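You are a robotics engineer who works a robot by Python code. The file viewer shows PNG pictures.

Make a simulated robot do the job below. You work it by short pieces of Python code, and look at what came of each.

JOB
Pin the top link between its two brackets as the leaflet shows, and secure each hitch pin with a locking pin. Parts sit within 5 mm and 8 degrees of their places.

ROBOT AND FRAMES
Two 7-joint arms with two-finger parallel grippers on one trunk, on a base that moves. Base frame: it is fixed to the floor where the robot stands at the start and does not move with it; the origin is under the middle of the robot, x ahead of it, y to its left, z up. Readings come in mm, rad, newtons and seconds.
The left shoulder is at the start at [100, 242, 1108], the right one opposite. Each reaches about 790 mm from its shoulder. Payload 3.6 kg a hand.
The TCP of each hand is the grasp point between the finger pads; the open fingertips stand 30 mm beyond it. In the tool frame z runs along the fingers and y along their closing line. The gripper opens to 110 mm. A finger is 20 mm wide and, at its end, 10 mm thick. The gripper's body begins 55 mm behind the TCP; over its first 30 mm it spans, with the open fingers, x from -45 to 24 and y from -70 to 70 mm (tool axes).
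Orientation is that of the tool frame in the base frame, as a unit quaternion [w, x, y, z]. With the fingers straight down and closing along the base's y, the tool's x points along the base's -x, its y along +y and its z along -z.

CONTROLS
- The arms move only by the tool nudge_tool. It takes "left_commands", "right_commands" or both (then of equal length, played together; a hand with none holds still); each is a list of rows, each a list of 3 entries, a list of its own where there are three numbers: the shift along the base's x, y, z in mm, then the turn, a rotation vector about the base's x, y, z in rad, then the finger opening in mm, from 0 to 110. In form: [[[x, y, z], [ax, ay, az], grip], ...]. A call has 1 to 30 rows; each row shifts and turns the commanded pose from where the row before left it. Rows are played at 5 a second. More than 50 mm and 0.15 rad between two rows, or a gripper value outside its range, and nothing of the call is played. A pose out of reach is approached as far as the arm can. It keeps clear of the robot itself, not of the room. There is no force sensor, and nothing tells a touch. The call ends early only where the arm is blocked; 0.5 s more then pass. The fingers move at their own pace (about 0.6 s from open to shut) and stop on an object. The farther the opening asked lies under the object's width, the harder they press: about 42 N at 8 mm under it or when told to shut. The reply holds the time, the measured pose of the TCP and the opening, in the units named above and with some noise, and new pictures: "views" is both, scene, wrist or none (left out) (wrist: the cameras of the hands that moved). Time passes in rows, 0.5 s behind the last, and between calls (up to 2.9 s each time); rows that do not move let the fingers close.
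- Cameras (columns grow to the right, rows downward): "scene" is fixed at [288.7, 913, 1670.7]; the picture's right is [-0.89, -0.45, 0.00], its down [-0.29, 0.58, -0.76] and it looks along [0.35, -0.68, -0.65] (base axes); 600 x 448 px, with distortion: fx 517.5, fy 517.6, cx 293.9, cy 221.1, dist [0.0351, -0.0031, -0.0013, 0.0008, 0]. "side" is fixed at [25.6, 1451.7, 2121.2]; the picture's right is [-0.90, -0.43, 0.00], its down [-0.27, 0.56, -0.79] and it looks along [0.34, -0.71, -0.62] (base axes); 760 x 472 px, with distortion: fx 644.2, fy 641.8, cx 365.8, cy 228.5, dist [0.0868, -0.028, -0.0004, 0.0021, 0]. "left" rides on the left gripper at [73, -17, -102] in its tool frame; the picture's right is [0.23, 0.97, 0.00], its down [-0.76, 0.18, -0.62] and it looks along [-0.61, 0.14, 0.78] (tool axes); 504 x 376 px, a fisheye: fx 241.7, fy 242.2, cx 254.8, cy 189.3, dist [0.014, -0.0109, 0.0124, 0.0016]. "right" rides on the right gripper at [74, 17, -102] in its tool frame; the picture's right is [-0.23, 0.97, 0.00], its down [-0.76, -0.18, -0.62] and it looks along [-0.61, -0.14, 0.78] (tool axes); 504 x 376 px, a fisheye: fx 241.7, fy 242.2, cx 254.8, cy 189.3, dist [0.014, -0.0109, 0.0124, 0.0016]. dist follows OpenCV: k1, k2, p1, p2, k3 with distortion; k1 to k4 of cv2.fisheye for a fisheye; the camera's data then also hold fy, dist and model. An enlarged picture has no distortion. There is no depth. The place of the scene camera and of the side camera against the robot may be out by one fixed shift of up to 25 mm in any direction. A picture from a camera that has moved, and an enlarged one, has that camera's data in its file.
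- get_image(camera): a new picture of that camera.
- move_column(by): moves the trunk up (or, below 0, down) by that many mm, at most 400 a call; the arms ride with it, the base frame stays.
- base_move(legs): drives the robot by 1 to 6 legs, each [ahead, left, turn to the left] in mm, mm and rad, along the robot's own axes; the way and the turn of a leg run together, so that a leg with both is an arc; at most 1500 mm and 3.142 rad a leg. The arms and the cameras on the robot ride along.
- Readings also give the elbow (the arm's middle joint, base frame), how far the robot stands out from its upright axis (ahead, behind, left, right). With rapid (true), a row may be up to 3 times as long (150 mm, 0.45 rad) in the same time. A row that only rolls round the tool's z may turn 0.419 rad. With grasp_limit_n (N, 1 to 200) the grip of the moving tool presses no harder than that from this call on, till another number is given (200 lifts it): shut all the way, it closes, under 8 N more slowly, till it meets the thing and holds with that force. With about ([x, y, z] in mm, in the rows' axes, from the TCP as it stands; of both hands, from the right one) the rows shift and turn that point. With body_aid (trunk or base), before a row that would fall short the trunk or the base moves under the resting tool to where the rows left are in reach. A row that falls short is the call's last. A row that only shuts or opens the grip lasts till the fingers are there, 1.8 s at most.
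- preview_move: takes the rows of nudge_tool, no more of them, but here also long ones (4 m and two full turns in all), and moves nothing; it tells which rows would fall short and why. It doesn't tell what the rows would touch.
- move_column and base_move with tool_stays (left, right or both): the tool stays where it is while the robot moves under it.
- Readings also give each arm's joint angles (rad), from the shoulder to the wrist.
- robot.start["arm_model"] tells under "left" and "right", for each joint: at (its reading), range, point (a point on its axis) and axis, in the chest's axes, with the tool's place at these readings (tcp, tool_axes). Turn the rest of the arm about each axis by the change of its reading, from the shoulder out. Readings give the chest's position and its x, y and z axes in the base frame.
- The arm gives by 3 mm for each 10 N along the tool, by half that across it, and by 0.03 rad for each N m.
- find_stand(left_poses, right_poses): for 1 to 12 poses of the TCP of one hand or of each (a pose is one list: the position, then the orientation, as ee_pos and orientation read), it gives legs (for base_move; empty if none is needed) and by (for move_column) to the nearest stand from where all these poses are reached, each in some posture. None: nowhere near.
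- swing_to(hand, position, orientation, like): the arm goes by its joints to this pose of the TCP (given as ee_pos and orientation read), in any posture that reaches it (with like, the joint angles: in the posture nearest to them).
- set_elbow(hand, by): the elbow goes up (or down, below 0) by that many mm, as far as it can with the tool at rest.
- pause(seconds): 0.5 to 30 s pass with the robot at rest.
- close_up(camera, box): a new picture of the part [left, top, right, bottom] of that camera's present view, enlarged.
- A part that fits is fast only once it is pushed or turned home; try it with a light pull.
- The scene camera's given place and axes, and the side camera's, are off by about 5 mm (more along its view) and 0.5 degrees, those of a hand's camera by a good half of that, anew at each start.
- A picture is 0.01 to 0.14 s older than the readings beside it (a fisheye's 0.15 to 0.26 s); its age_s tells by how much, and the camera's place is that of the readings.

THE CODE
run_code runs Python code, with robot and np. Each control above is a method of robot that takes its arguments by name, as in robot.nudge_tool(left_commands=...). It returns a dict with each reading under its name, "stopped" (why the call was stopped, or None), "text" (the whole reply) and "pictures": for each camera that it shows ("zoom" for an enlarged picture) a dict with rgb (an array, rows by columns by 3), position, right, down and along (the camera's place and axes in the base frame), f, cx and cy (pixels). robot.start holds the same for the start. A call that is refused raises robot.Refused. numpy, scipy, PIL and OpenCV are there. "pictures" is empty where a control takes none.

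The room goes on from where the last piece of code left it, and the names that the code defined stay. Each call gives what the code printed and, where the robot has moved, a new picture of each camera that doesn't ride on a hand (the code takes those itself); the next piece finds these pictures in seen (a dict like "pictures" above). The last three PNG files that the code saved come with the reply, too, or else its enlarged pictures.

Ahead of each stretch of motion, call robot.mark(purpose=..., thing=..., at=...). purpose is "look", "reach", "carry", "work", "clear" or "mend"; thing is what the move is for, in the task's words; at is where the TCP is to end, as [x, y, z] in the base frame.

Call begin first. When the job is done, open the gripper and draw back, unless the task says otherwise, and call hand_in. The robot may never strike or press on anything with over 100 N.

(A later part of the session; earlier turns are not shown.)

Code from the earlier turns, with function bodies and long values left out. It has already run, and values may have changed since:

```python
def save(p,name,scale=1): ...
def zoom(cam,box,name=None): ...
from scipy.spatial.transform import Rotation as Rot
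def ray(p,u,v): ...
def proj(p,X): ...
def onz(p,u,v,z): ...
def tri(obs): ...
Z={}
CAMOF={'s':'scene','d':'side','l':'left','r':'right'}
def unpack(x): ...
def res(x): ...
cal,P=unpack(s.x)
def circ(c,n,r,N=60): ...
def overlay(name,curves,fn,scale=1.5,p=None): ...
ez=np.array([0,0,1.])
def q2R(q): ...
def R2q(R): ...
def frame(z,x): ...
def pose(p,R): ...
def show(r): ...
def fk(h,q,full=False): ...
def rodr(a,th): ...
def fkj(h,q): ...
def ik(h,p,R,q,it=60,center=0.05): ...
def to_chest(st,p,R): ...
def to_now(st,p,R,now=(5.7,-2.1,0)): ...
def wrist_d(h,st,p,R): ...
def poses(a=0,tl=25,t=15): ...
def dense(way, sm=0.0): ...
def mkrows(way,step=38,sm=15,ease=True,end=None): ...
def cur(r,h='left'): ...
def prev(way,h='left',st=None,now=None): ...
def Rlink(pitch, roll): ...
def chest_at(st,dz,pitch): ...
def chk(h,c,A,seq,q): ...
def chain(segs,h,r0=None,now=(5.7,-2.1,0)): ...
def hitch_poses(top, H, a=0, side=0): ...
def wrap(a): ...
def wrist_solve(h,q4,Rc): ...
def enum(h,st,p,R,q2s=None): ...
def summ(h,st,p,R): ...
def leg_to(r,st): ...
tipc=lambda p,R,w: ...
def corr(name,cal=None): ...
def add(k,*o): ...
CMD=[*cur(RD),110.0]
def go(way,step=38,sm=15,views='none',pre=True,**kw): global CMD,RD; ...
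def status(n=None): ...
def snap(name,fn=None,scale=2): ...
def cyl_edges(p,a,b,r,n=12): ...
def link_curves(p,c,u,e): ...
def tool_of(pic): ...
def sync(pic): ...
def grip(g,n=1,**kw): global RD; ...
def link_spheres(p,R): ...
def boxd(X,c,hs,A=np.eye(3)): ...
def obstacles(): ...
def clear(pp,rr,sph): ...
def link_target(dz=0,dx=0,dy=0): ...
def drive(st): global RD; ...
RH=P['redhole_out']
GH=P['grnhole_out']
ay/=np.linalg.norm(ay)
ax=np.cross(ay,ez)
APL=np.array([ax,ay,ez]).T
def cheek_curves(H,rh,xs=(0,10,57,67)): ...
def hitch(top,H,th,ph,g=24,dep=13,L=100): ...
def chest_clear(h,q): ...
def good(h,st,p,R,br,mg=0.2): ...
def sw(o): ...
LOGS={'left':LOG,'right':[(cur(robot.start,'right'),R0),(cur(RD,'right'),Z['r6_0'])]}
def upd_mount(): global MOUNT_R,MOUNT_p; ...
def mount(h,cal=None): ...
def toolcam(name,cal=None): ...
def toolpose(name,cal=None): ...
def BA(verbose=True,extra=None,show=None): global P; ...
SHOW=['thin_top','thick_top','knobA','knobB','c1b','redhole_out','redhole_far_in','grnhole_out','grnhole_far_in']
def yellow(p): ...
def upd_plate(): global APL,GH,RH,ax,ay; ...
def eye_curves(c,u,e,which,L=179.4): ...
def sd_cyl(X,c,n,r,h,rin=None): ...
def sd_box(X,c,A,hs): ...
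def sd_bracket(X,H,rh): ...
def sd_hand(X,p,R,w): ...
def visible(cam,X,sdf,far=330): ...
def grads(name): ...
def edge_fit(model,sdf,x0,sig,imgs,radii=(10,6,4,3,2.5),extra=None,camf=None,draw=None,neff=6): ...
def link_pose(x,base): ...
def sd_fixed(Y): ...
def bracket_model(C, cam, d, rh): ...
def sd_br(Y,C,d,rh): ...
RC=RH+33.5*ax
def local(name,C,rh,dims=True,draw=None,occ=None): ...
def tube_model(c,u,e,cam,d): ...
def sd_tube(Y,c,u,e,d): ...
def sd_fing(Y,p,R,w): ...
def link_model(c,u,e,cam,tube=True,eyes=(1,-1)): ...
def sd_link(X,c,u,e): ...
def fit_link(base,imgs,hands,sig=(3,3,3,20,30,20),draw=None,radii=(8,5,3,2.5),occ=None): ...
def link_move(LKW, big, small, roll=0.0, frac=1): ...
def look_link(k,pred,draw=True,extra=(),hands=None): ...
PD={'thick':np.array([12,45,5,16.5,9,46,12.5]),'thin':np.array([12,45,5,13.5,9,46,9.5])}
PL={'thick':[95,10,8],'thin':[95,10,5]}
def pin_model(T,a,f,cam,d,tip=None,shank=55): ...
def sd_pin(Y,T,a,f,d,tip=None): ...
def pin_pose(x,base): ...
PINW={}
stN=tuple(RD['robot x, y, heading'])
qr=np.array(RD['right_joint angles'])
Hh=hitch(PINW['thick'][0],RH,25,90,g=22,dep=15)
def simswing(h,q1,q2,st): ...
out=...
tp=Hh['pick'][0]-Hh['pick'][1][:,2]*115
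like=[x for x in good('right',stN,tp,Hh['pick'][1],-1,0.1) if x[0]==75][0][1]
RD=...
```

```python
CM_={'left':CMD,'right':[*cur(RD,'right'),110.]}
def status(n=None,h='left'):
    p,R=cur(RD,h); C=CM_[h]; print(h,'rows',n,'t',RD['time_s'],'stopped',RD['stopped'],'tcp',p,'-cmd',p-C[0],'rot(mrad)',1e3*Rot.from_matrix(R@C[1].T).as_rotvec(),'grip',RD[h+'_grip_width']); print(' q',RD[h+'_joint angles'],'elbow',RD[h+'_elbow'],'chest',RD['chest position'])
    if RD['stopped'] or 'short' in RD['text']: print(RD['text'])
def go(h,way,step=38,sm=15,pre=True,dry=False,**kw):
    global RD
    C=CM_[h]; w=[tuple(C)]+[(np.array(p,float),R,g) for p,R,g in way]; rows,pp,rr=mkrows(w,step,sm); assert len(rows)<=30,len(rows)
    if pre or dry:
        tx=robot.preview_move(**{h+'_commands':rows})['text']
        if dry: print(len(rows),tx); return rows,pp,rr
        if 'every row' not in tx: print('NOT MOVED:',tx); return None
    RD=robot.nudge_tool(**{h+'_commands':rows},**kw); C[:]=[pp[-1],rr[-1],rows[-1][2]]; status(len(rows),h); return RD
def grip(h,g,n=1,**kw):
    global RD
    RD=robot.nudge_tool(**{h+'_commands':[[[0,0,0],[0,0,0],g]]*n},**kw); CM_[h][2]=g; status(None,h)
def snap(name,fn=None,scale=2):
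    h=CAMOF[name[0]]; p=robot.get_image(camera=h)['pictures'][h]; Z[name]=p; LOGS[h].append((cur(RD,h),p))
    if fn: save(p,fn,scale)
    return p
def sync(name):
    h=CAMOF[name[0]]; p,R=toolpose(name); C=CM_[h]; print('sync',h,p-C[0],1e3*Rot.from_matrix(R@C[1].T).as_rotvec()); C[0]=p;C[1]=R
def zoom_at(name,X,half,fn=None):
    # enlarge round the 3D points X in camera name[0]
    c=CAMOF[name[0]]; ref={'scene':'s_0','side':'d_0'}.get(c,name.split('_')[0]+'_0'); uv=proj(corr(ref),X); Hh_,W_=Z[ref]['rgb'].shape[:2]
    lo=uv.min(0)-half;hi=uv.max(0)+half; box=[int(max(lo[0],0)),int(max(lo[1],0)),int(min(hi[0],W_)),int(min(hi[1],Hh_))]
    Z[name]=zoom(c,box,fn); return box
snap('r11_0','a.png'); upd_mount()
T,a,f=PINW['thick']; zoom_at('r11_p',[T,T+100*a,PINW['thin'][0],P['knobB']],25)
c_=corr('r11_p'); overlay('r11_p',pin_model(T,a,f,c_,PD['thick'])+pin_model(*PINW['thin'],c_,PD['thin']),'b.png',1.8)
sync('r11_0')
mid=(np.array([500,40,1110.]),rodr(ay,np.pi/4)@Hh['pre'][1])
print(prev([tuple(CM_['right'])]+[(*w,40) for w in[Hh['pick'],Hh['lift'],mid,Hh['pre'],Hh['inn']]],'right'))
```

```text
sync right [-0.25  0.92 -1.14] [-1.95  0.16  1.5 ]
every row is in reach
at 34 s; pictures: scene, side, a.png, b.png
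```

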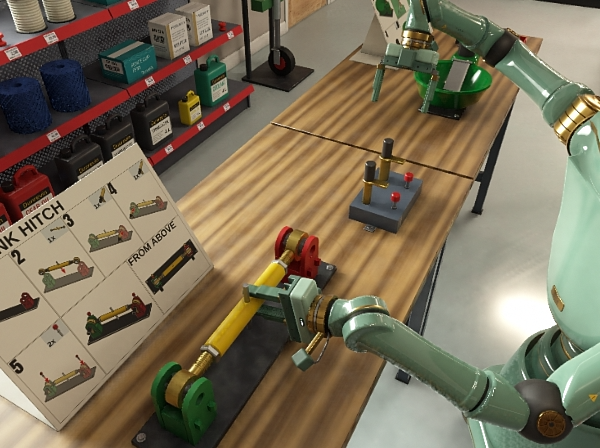

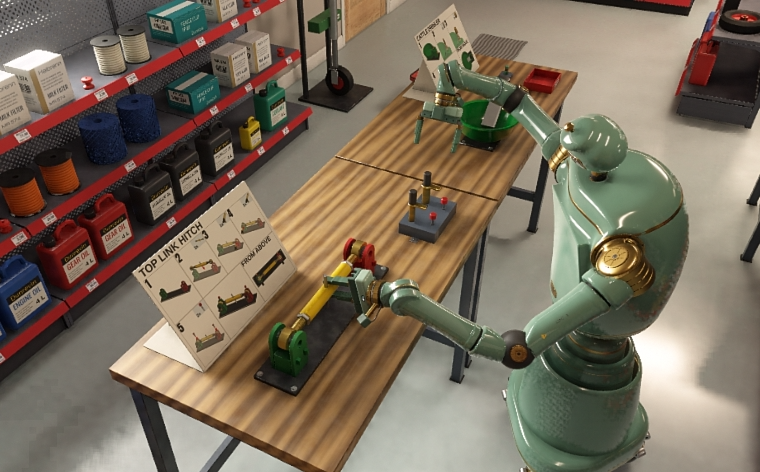

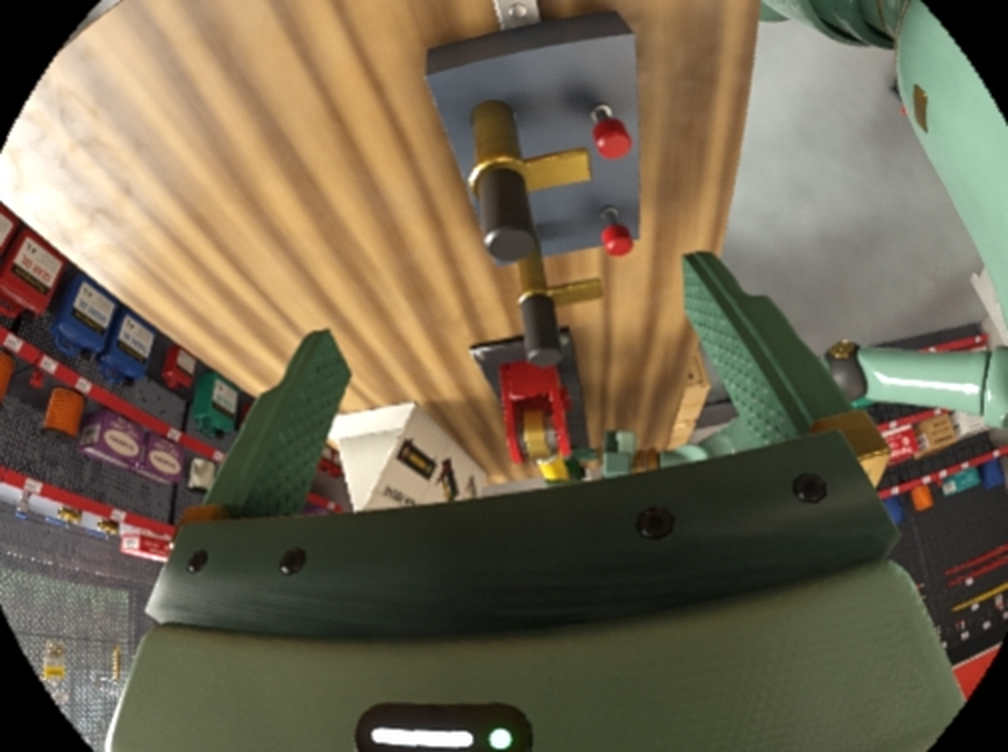

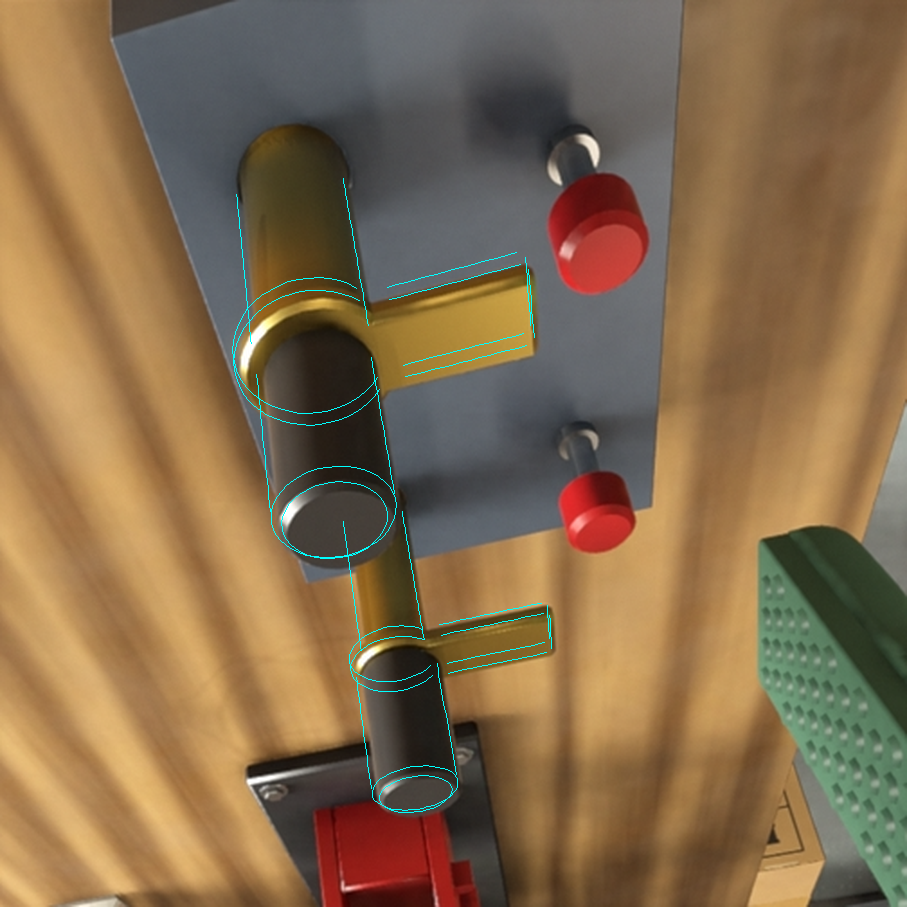

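```python
k=1.8; f_=lambda u,v:('r11_p',(u+.5)/k-.5,(v+.5)/k-.5)
add('thick_top',f_(336,527));add('thin_top',f_(416,798));add('knobB',f_(603,258));add('knobA',f_(601,530));add('c2',f_(113,40));add('c4',f_(651,506));add('c3',f_(307,581));add('bolt4',f_(273,795))
TP={'Lbig':[('s6_big','l6_0',361,157.5)],'Lsmall':[('s6_small','l6_0',263.5,160.5),('d6_l','l6_0',76,207)]}
zoom_at('r11_red',[RC+35*ez,RC-85*ez],22)
BA(show=SHOW); upd_plate(); RC=RH+33.5*ax;GC=GH+33.5*ax
c_=corr('r11_p'); overlay('r11_p',pin_model(P['thick_top'],a,f,c_,PD['thick'])+pin_model(P['thin_top'],*PINW['thin'][1:],c_,PD['thin']),'a.png',1.8)
overlay('r11_red',cheek_curves(RH,13.3),'b.png',1.8)
```

```text
scene [-2.47 -2.61  1.51  5.8   0.09  1.69]
side [ 2.13  2.97 -0.41  1.96 -1.86  3.72]
left [-2.16  0.52 -2.91  3.27 -2.04  2.01]
right [ 1.14 -4.23  7.1   1.16  1.78  0.32]
l [-0.12 -0.32 -0.14  0.31  0.77 -0.19]
l1 [ 0.64 -0.12 -0.26 -0.24 -0.26 -0.32]
l2 [-0.23 -0.1  -0.06 -0.06  0.09  0.05]
l5 [-0.07 -0.66  1.86 -0.27  0.08  0.35]
l6 [-0.3   0.43 -0.25  0.24  0.54  0.31]
r [-0.25  0.24  0.24  0.46  0.76  0.41]
r1 [ 0.23  0.18  0.42  1.07 -0.27 -1.18]
r11 [-0.05 -0.55 -0.22  0.3  -0.88 -0.46]
r6 [ 0.27  1.43 -0.51  0.04 -0.5   2.6 ]
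S [ 2.82 -0.15 -4.2 ]
rms 0.7552452821922184 outliers [('d_red', 'sad_fp', array([ 0.47, -3.18])), ('l5_blk', 'knobA', array([ 2.61, -0.21])), ('l5_blk', 'knobB', array([2.62, 0.91])), ('l5_blk', 'c1', array([-1.21, -2.74])), ('l5_blk', 'c3', array([0.88, 3.37]))]
thin_top [ 580.84  -23.05 1027.63] [0.51 0.52 0.64]
thick_top [ 577.44 -132.94 1027.59] [0.53 0.55 0.63]
knobA [515.86 -31.37 957.94] [0.51 0.55 0.77]
knobB [ 512.93 -120.7   957.96] [0.53 0.57 0.77]
c1b [ 486.92 -168.77  880.16] [0.57 0.62 0.89]
redhole_out [594.94 246.06 980.34] [0.62 0.67 0.8 ]
redhole_far_in [651.98 244.14 980.15] [0.68 0.71 0.81]
grnhole_out [606.07 604.67 980.32] [1.05 1.2  0.85]
grnhole_far_in [663.01 603.2  980.33] [1.1  1.22 0.9 ]
Lbig [-160.49   -3.09   -7.39] [1.12 1.14 1.45]
Lsmall [198.14  -6.69   2.63] [0.99 2.4  2.3 ]
at 34 s; pictures: a.png, b.png
```

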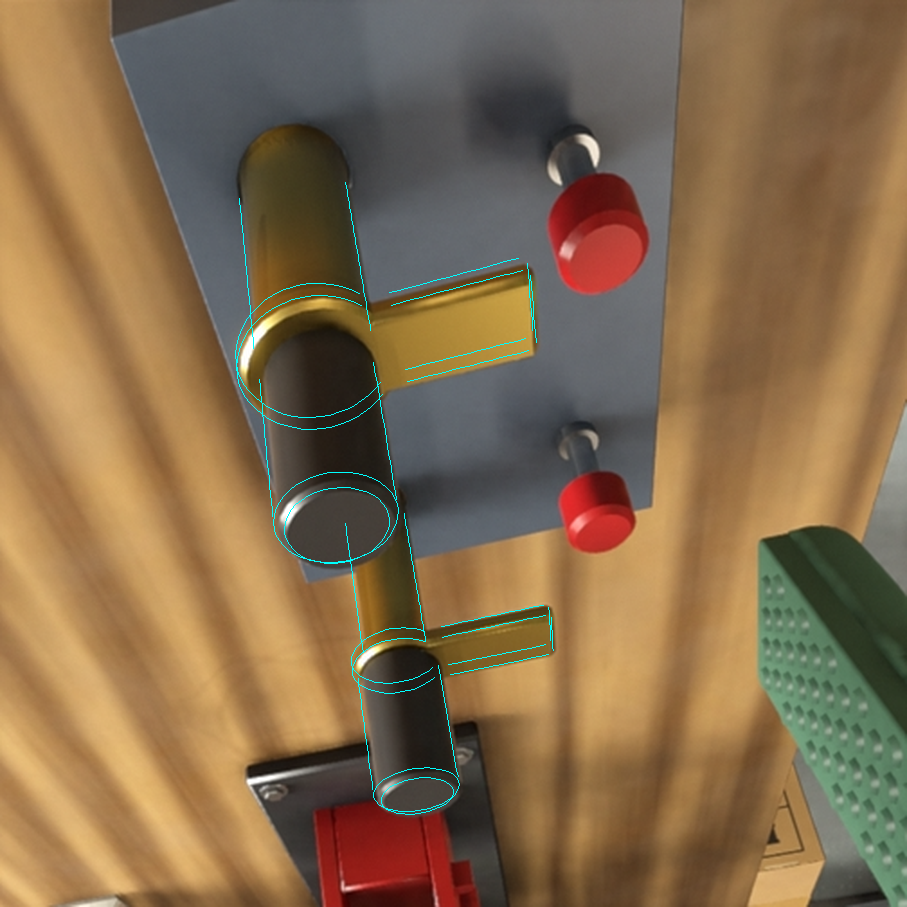

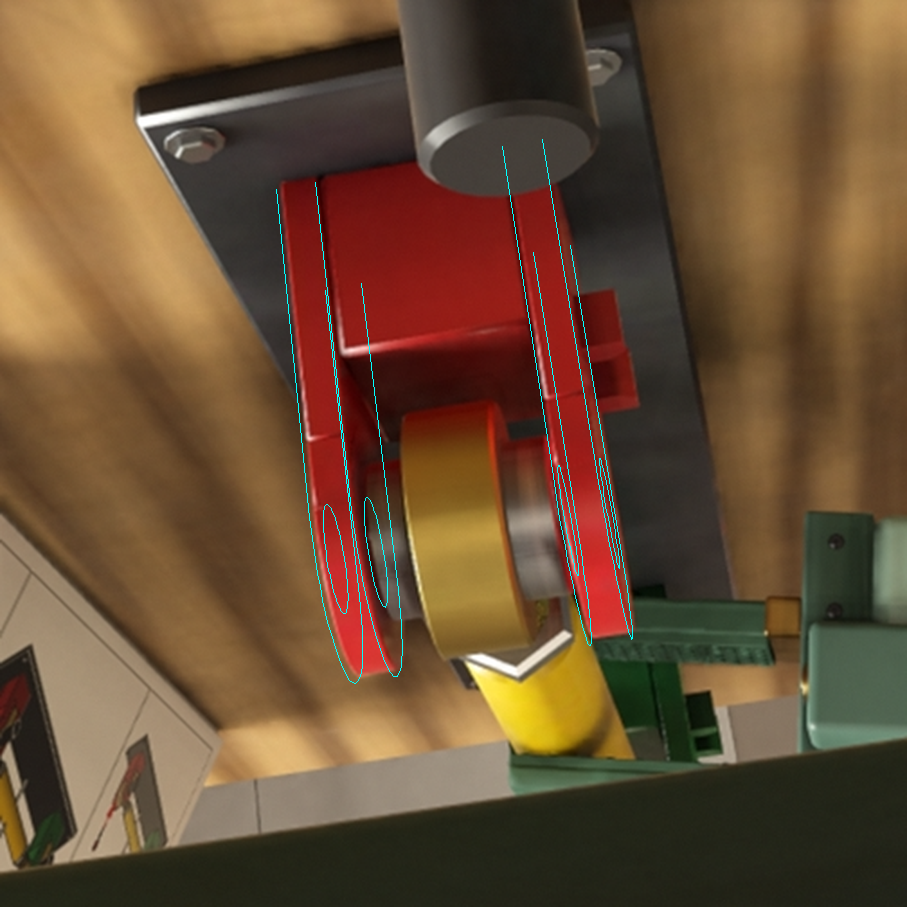

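```python
def pin_model(T,a,f,cam,d,tip=None,shank=55):
    hr,hl,ct,cr,fw,fl,r=d; s=np.cross(a,f); cs=[circ(T,a,hr-1.5,40),circ(T+1.5*a,a,hr,44)]+cyl_edges(cam,T+4*a,T+(hl-2)*a,hr,20)+[circ(T+hl*a,a,hr,44)]
    th=np.linspace(0.75,2*np.pi-0.75,40)
    for z in(hl+0.5,hl+ct-0.5):
        c=T+z*a; cs.append(c+(cr-.5)*(np.outer(np.cos(th),f)+np.outer(np.sin(th),s)))
        cs+=[np.linspace(c+k*(fw-.5)*s+(cr+1)*f,c+k*(fw-.5)*s+(fl-2)*f,14) for k in(1,-1)]+[np.linspace(c+(fw-2)*s+(fl-.5)*f,c-(fw-2)*s+(fl-.5)*f,8)]
    L=shank if tip is None else tip[0]-tip[1]
    cs+=cyl_edges(cam,T+(hl+ct+3)*a,T+(hl+ct+L-1)*a,r,36)
    if tip is not None:
        E=T+(hl+ct+tip[0])*a; cs.append(circ(E,a,tip[2],30))
        e1=cyl_edges(cam,E-tip[1]*a,E,r,2); e2=cyl_edges(cam,E-tip[1]*a,E,tip[2],2); cs+=[np.linspace(e1[k][0],e2[k][1],10)[1:-1] for k in(0,1)]
    return cs
for k in('thick','thin'):
    base_=(P[k+'_top'],-ez,-ax); ims=['s_pins','l1_blk','l5_blk','r6_blk','r11_p','d_blk','r1_blk']; PD[k][1]=43
    x,sd=edge_fit(lambda x,cam,n:pin_model(*pin_pose(x,base_),cam,PD[k]+x[6:]),lambda Y,x,n:sd_pin(Y,*pin_pose(x,base_),PD[k]+x[6:]),np.zeros(13),[.7,.7,.3,20,20,100,.2,2,1,1,.5,1,.2],ims,draw={'r11_p':'a.png','l5_blk':'b.png'} if k=='thick' else None,radii=(6,4,3,2.5,2))
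    PINW[k]=pin_pose(x,base_); PD[k]=PD[k]+x[6:]; print(k,x[:6],PD[k],PINW[k])
```

```text
{'s_pins': (305, 0.52), 'l1_blk': (254, 0.34), 'l5_blk': (296, 0.41), 'r6_blk': (297, 0.44), 'r11_p': (284, 0.64), 'd_blk': (309, 0.43), 'r1_blk': (263, 0.28)}
thick [-0.33  0.09  0.94  3.19 -0.02  1.61] [11.85 44.35  4.58 17.07 10.41 46.15 12.44] (array([ 577.11, -132.91, 1028.53]), array([ 0.,  0., -1.]), array([-1.  ,  0.03, -0.  ]))
{'s_pins': (310, 0.45), 'l1_blk': (279, 0.49), 'l5_blk': (288, 0.48), 'r6_blk': (266, 0.62), 'r11_p': (288, 0.53), 'd_blk': (300, 0.26), 'r1_blk': (290, 0.49)}
thin [-0.31 -0.07  0.92  5.28 -1.98  4.79] [11.89 44.34  4.66 13.93 10.29 46.26  9.46] (array([ 580.47,  -23.24, 1028.55]), array([ 0.  ,  0.01, -1.  ]), array([-1.  ,  0.03, -0.  ]))
at 34 s; pictures: b.png, a.png
```

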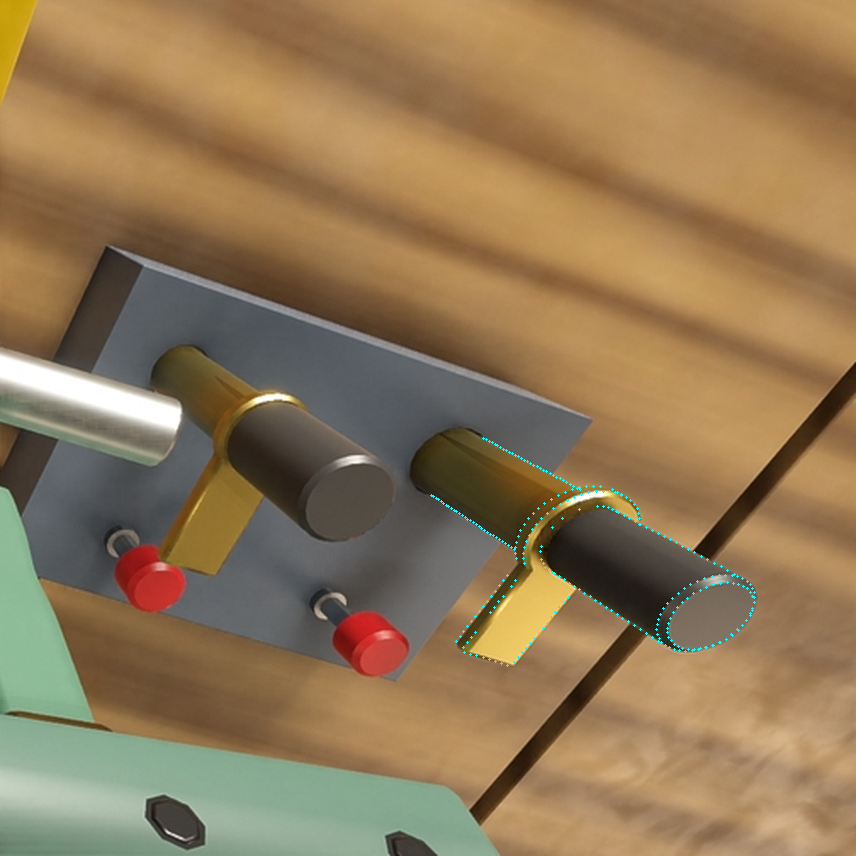

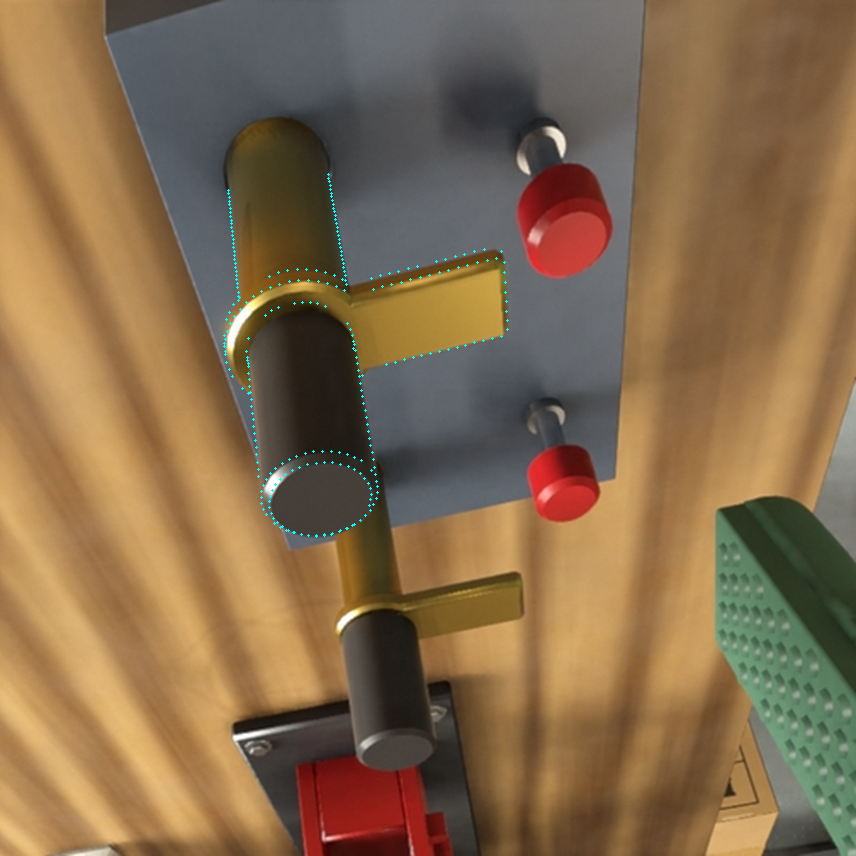

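```python
sync('r11_0')
Hh=hitch(PINW['thick'][0],RH,25,90,g=22,dep=15)
go('right',[(Hh['pick'][0]-Hh['pick'][1][:,2]*55,Hh['pick'][1],50),(*Hh['pick'],42)],step=26,sm=0)
snap('r12_0','a.png'); print(toolpose('r12_0')[0]-Hh['pick'][0])
T=PINW['thick'][0]; zoom_at('s12_p',[T+40*ez,T-110*ez,T-50*ez-50*ax],22,'b.png')
```

```text
sync right [ 0.05 -0.54 -0.17] [ 0.3  -0.88 -0.46]
right rows 6 t 35.9 stopped None tcp [ 575.6 -139.8 1019.4] -cmd [-1.32 -0.55 -0.73] rot(mrad) [2.89 2.7  5.41] grip 41.5
 q [1.932, 1.229, -1.447, 1.881, 2.374, -1.665, 0.084] elbow [426.2, -462.0, 1126.1] chest [62.6, -53.8, 1110.2]
[-0.39 -0.02  2.64]
at 36 s; pictures: scene, side, a.png, b.png
```

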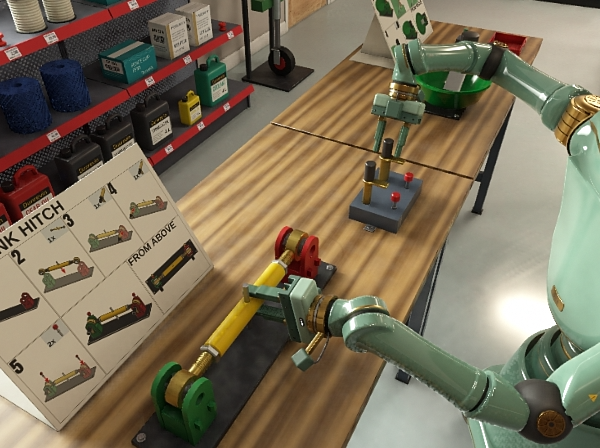

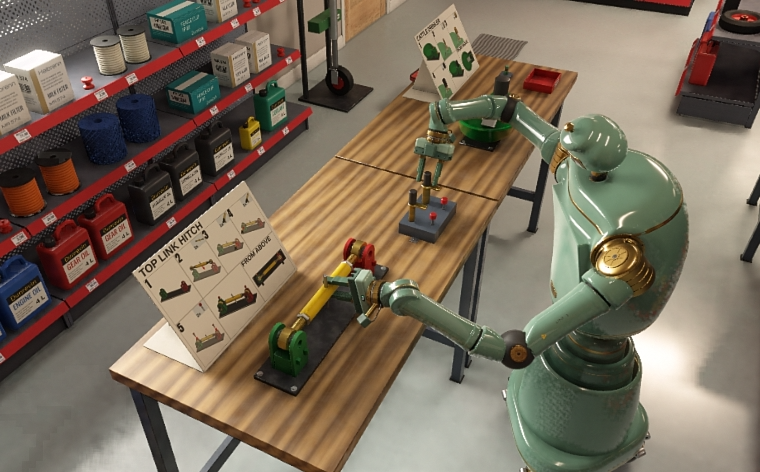

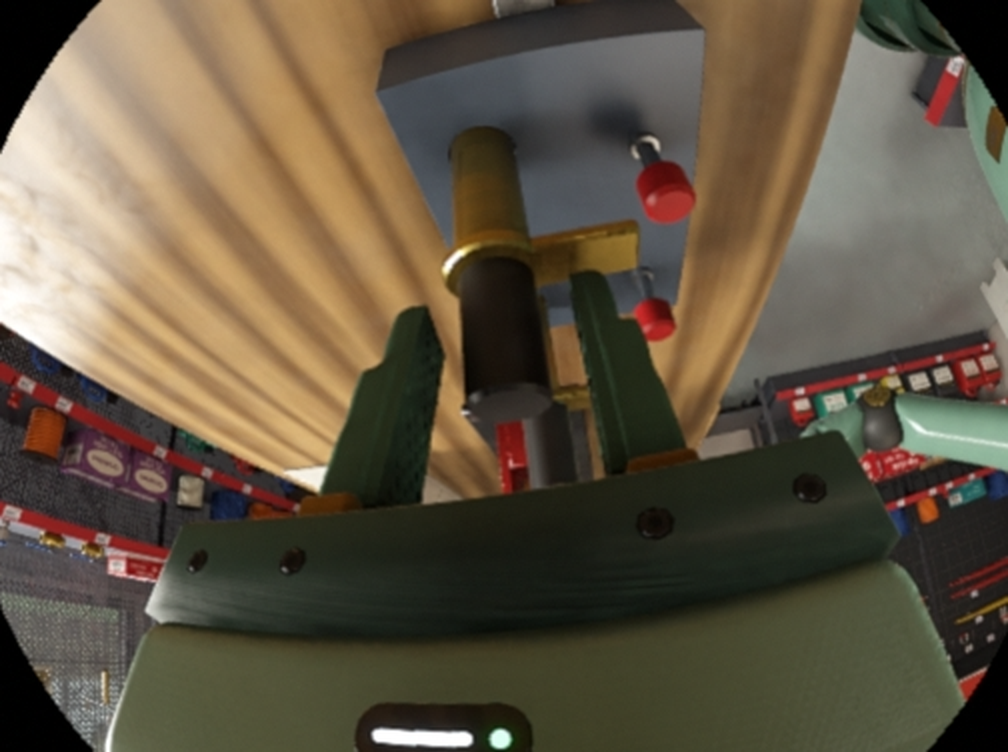

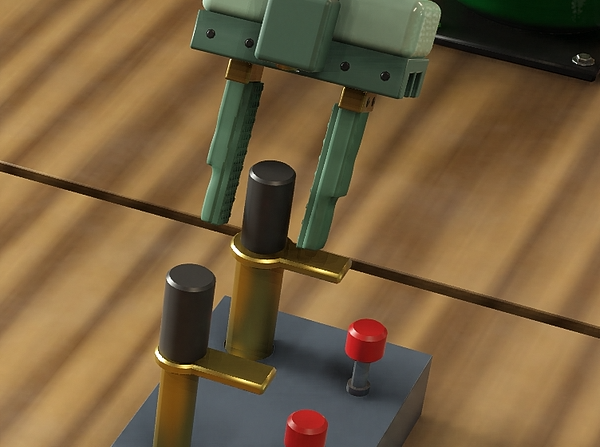

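```python
grip('right',0)
snap('r13_0'); Z['r13_p']=zoom('right',[195,40,335,220])
robot.mark(purpose='carry',thing='thick hitch pin',at=[float(a) for a in Hh['pre'][0]])
C=CM_['right']; go('right',[(C[0]+[0,0,62],C[1],0)],step=20)
snap('r14_0'); Z['r14_p']=zoom('right',[195,30,335,220],'a.png')
zoom_at('s14_p',[T+70*ez,T-100*ez,T-50*ax],16,'b.png'); zoom_at('d14_p',[T+70*ez,T-100*ez,T-50*ax],12)
```

```text
right rows None t 36.5 stopped None tcp [ 575.6 -139.7 1019.6] -cmd [-1.32 -0.45 -0.53] rot(mrad) [-0.17  3.06  4.04] grip 23.0
 q [1.932, 1.225, -1.447, 1.878, 2.377, -1.67, 0.087] elbow [422.7, -458.1, 1124.8] chest [62.3, -53.9, 1110.3]
right rows 5 t 37.7 stopped None tcp [ 575.6 -140.6 1082.7] -cmd [-1.32 -1.35  0.57] rot(mrad) [0.09 0.6  2.03] grip 23.1
 q [2.061, 1.176, -1.414, 1.805, 2.532, -1.854, 0.197] elbow [429.9, -454.1, 1147.0] chest [62.9, -53.8, 1110.2]
at 38 s; pictures: scene, side, a.png, b.png
```

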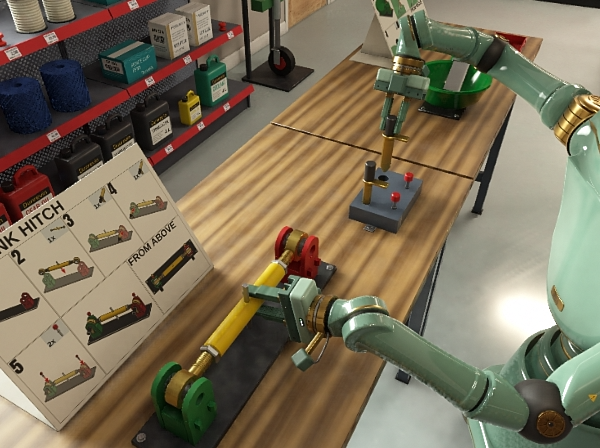

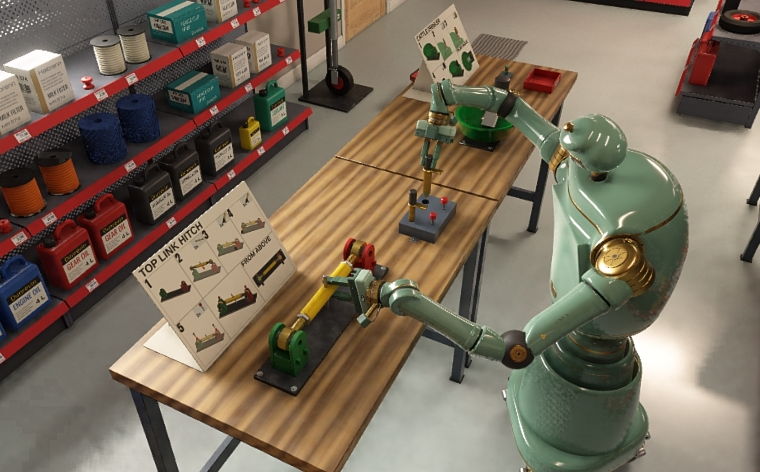

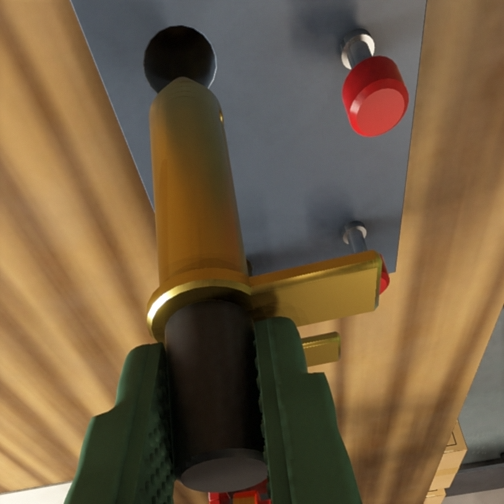

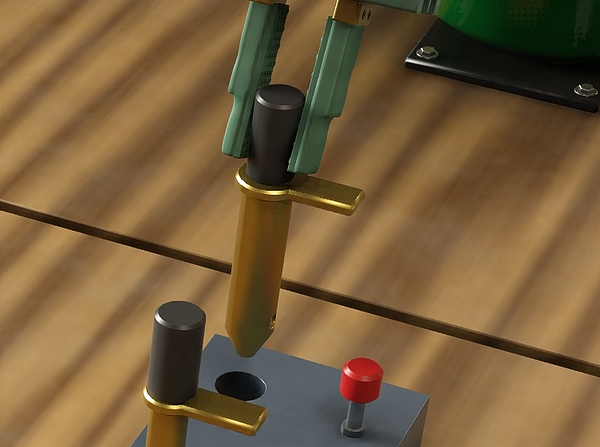

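```python
upd_mount()
TR=(*toolpose('r14_0'),23.1)
b_=(PINW['thick'][0]+[0,0,62],-ez,PINW['thick'][2]); tip0=np.array([97,20,4.5]); d_=PD['thick']
def fit_pin(kind,base_,ims,hands,tip,sig=(2,2,2,30,30,50),sigtip=(.01,.01,.01),draw=None,radii=(8,5,3,2.5,2),fixed=True,occ=None):
    d_=PD[kind]
    def sdf(Y,x,n):
        d=sd_pin(Y,*pin_pose(x,base_),d_,tip+x[6:9])
        if fixed: d=np.minimum(d,sd_fixed(Y))
        for h,T in hands.items(): d=np.minimum(d,sd_fing(Y,*T) if CAMOF[n[0]]==h else sd_hand(Y,*T))
        return d if occ is None else np.minimum(d,occ(Y))
    x,sd=edge_fit(lambda x,cam,n:pin_model(*pin_pose(x,base_),cam,d_,tip+x[6:9]),sdf,np.zeros(9),list(sig)+list(sigtip),ims,draw=draw,radii=radii)
    print('x',x,'sd',sd); return pin_pose(x,base_),tip+x[6:9]
PW,TIP=fit_pin('thick',b_,['s14_p','r14_p','d14_p'],{'right':TR},tip0,sigtip=(5,5,2),draw={'s14_p':'a.png','r14_p':'b.png'})
print(PW,TIP); print(TR[1].T@(PW[0]-TR[0]),TR[1].T@PW[1],TR[1].T@PW[2])
```

```text
{'s14_p': (290, 0.5), 'r14_p': (197, 0.77), 'd14_p': (290, 0.29)}
x [-0.89  0.73 -0.87 12.65  2.13  0.93  1.26 -4.27  0.71] sd [0.1  0.12 0.08 3.25 1.57 6.4  0.61 1.95 0.45]
(array([ 576.29, -132.46, 1089.66]), array([-0.  ,  0.01, -1.  ]), array([-1.  ,  0.03,  0.  ])) [98.26 15.73  5.21]
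[-10.38  -1.25  -4.44] [0.41 0.   0.91] [-0.  1. -0.]
at 38 s; pictures: a.png, b.png
```

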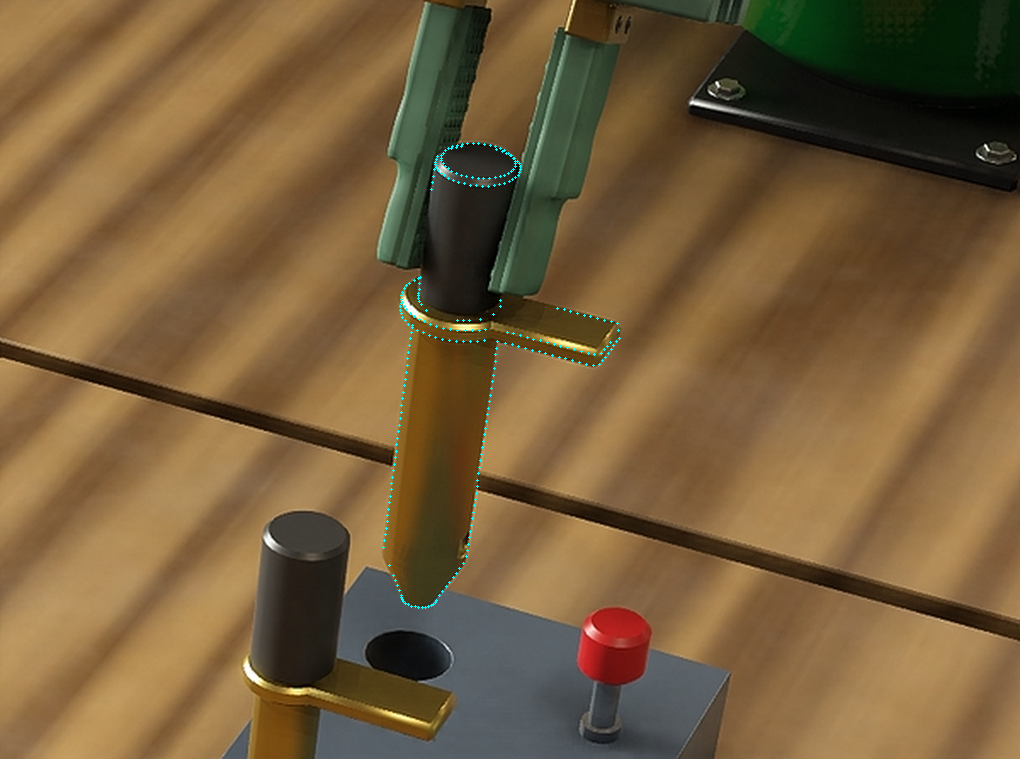

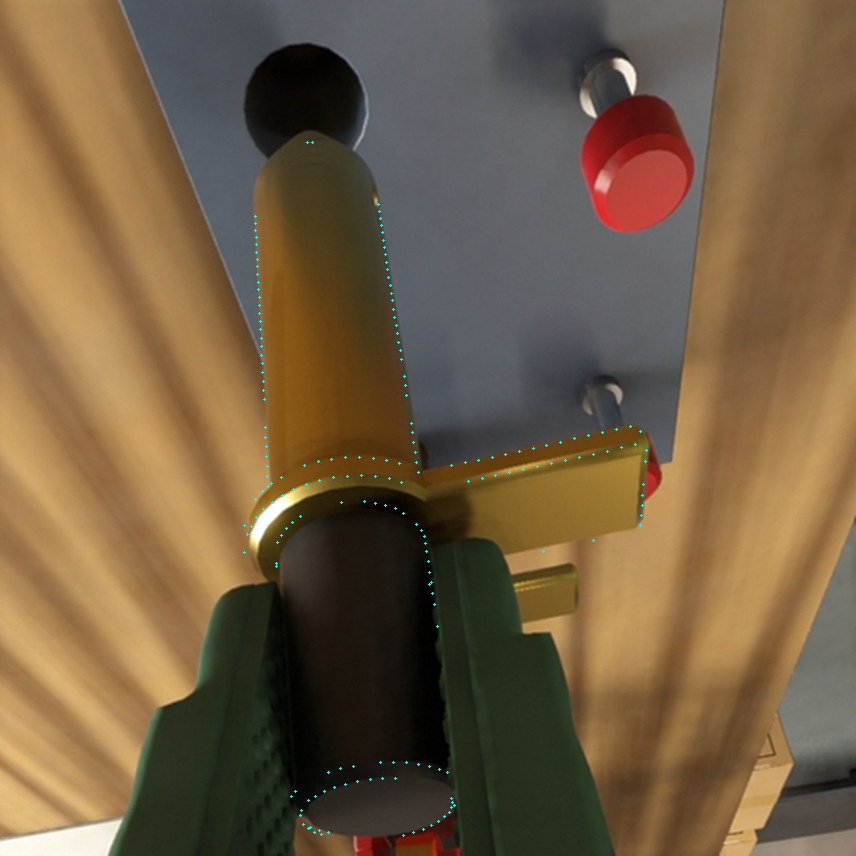

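```python
PL['thick']=np.array([98.3,17,4.8])
PH=(TR[1].T@(PW[0]-TR[0]),TR[1].T@PW[1],TR[1].T@PW[2])
def pin_target(PH,H,gap,kind,dy=0,dz=0):
    # tool pose that puts the pin on the hole axis, its collar 'gap' mm before the cheek's outer face
    T,a,f=PH; f=f-a*(f@a); f/=np.linalg.norm(f); R=np.array([ax,-ez,np.cross(ax,-ez)]).T@np.array([a,f,np.cross(a,f)])
    Tw=H-ax*(gap+PD[kind][1]+PD[kind][2])+dy*ay+dz*ez; return Tw-R@T,R
def hand_spheres(p,R,h='right'):
    s=[(p+R@np.array([x,y,z]),r) for x,y,z,r in[(0,20,22,12),(0,-20,22,12),(0,22,-15,14),(0,-22,-15,14),(-10,45,-85,38),(-10,-45,-85,38),(0,0,-135,48),(0,0,-190,55),(80,17 if h=='right' else -17,-110,28)]]; return s
def pin_spheres(p,R):
    T,a,f=p+R@PH[0],R@PH[1],R@PH[2]; return [(T+z*a,13) for z in range(10,135,12)]+[(T+142*a,6),(T+46*a+38*f,12)]+hand_spheres(p,R)
ob0=obstacles
def obstacles():
    o=ob0(); o.pop('thick'); o['thinflag']=(P['thin_top']-46*ez-25*ax,np.array([25,11,4]),APL); o['lhand']=(np.array([480,420,1000.]),np.array([90,62,85]),np.eye(3)); return o
sync('r14_0')
pre,Ri=pin_target(PH,RH,110,'thick'); print(pre,Ri)
rot=lambda d:rodr(ay,np.radians(90-d))@Ri
wc=[(np.array([535,-120,1120.]),rot(25),0),(np.array([470,10,1105.]),rot(62),0),(np.array([432,190,1020.]),rot(88),0),(pre-10*ax,Ri,0),(pre,Ri,0)]
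rows,pp,rr=go('right',wc,step=36,sm=25,dry=True); Ps,Rs,_=dense([tuple(CM_['right'])]+wc,25); print(clear(Ps[20::8],Rs.as_matrix()[20::8],pin_spheres))
q=np.array(RD['right_joint angles'])
for p,R in zip(pp[::3],rr[::3]):
    pc,Rc,c,A=to_chest(stN,p,R); q,e,pts_=ik('right',pc,Rc,q,it=25,center=0.02); print(q,round(e,1),(c+A@pts_[3]).round(),(c+A@pts_[5]).round())
```

```text
sync right [-2.09 -0.72 -0.86] [-1.25  0.24  3.56]
[444.15 243.07 979.11] [[ 0.38  0.    0.92]
 [-0.92 -0.    0.38]
 [ 0.   -1.    0.  ]]
18 every row is in reach
{'red': 12, 'grn': 319, 'thin': -11, 'block': -11, 'leaf': 242, 'table': 24, 'thinflag': 30, 'lhand': 96}
[ 2.01  1.15 -1.38  1.77  2.51 -1.86  0.19] 0.0 [ 429. -448. 1147.] [ 573. -220. 1253.]
[ 2.06  1.18 -1.31  2.04  2.26 -1.8   0.32] 0.0 [ 421. -457. 1154.] [ 494. -203. 1273.]
[ 2.1   1.06 -1.34  2.32  1.9  -1.81  0.61] 0.0 [ 439. -426. 1169.] [ 405. -151. 1252.]
[ 2.17  0.72 -1.56  2.45  1.58 -2.06  1.06] 0.0 [ 469. -328. 1201.] [ 327.  -76. 1197.]
[ 2.18  0.25 -1.87  2.27  1.43 -2.32  1.46] 0.0 [ 458. -186. 1216.] [ 284.   20. 1114.]
[ 2.02 -0.11 -2.01  1.89  1.29 -2.45  1.52] 0.0 [ 421.  -81. 1165.] [ 259.  115. 1028.]
[ 1.77 -0.2  -1.97  1.57  0.91 -2.29  1.24] 0.0 [ 408.  -58. 1090.] [269. 170. 979.]
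at 38 s; pictures: scene, side
```

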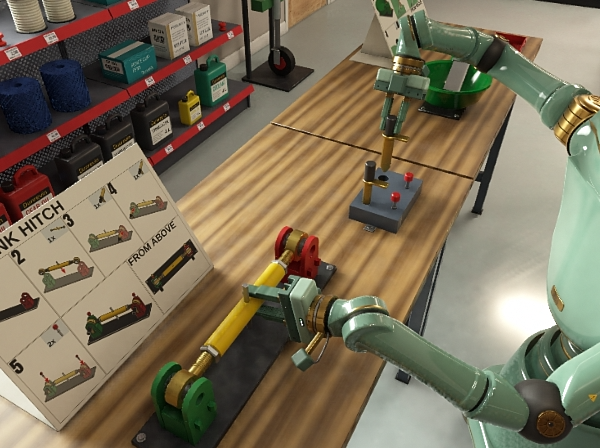

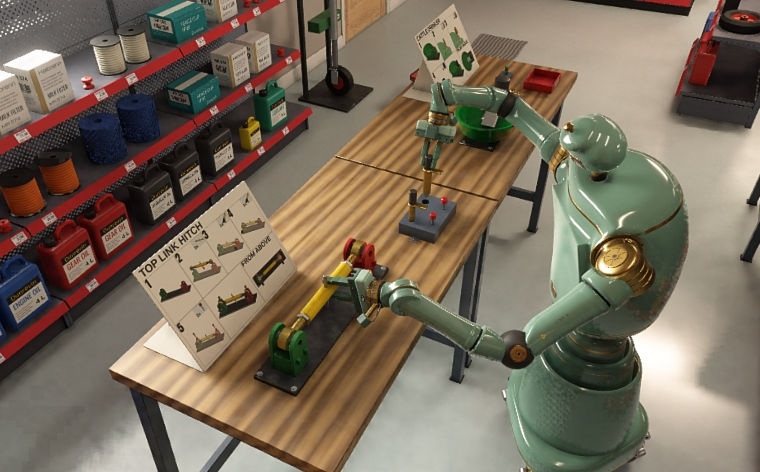

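```python
wc=[(np.array([535,-132,1140.]),rot(32),0),(np.array([470,-10,1130.]),rot(70),0),(np.array([432,180,1030.]),rot(89),0),(pre-8*ax,Ri,0),(pre,Ri,0)]
Ps,Rs,_=dense([tuple(CM_['right'])]+wc,25); cl=clear(Ps[30::8],Rs.as_matrix()[30::8],pin_spheres); print(cl)
if cl['thin']>20 and cl['red']>8:
    go('right',wc,step=34,sm=25)
    snap('r15_0','a.png')
```

```text
{'red': 11, 'grn': 317, 'thin': 28, 'block': -6, 'leaf': 241, 'table': 22, 'thinflag': 69, 'lhand': 94}
NOT MOVED: right hand would fall short: row 10, 11 (row 10: joint 4 at its end (1 is at the shoulder); short by 10.0 mm and 0.052 rad; another posture of the arm reaches the last pose; with body_aid the robot looks for a place from which the rows are in reach)
at 38 s; pictures: scene, side, a.png
```

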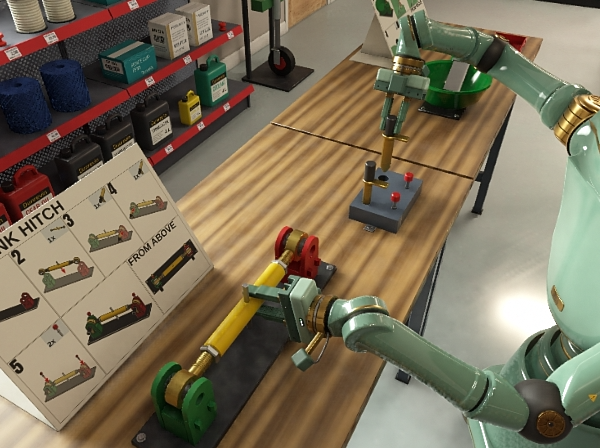

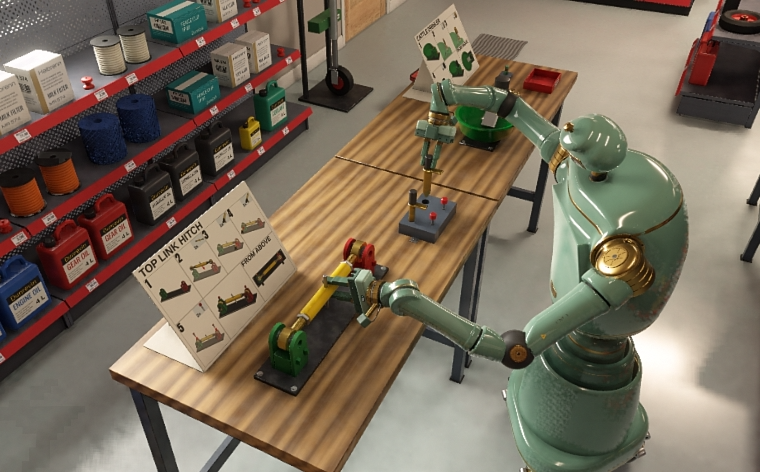

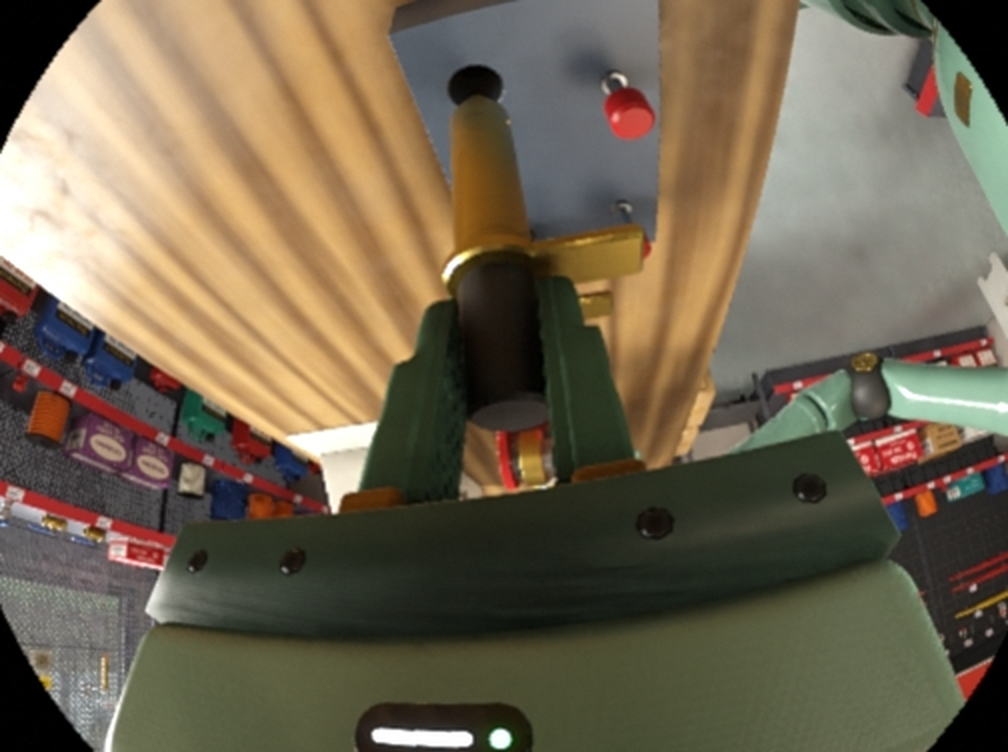

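```python
LOGS['right'].pop()
wc=[(np.array([555,-130,1145.]),rot(32),0),(np.array([510,0,1135.]),rot(68),0),(np.array([440,185,1040.]),rot(88),0),(pre-8*ax+[0,0,0],Ri,0),(pre,Ri,0)]
Ps,Rs,_=dense([tuple(CM_['right'])]+wc,25); cl=clear(Ps[40::8],Rs.as_matrix()[40::8],pin_spheres); print(cl)
if cl['thin']>20 and cl['red']>8:
    if go('right',wc,step=34,sm=25): snap('r15_0','a.png')
```

```text
{'red': 11, 'grn': 317, 'thin': 39, 'block': -1, 'leaf': 241, 'table': 22, 'thinflag': 81, 'lhand': 94}
right rows 21 t 42.5 stopped None tcp [444.4 242.6 980.3] -cmd [ 0.25 -0.47  1.19] rot(mrad) [ 5.41 10.87  9.14] grip 23.1
 q [1.855, -0.223, -2.032, 1.613, 1.031, -2.306, 1.349] elbow [411.7, -50.5, 1115.4] chest [61.0, -53.4, 1112.9]
at 42 s; pictures: scene, side, a.png
```

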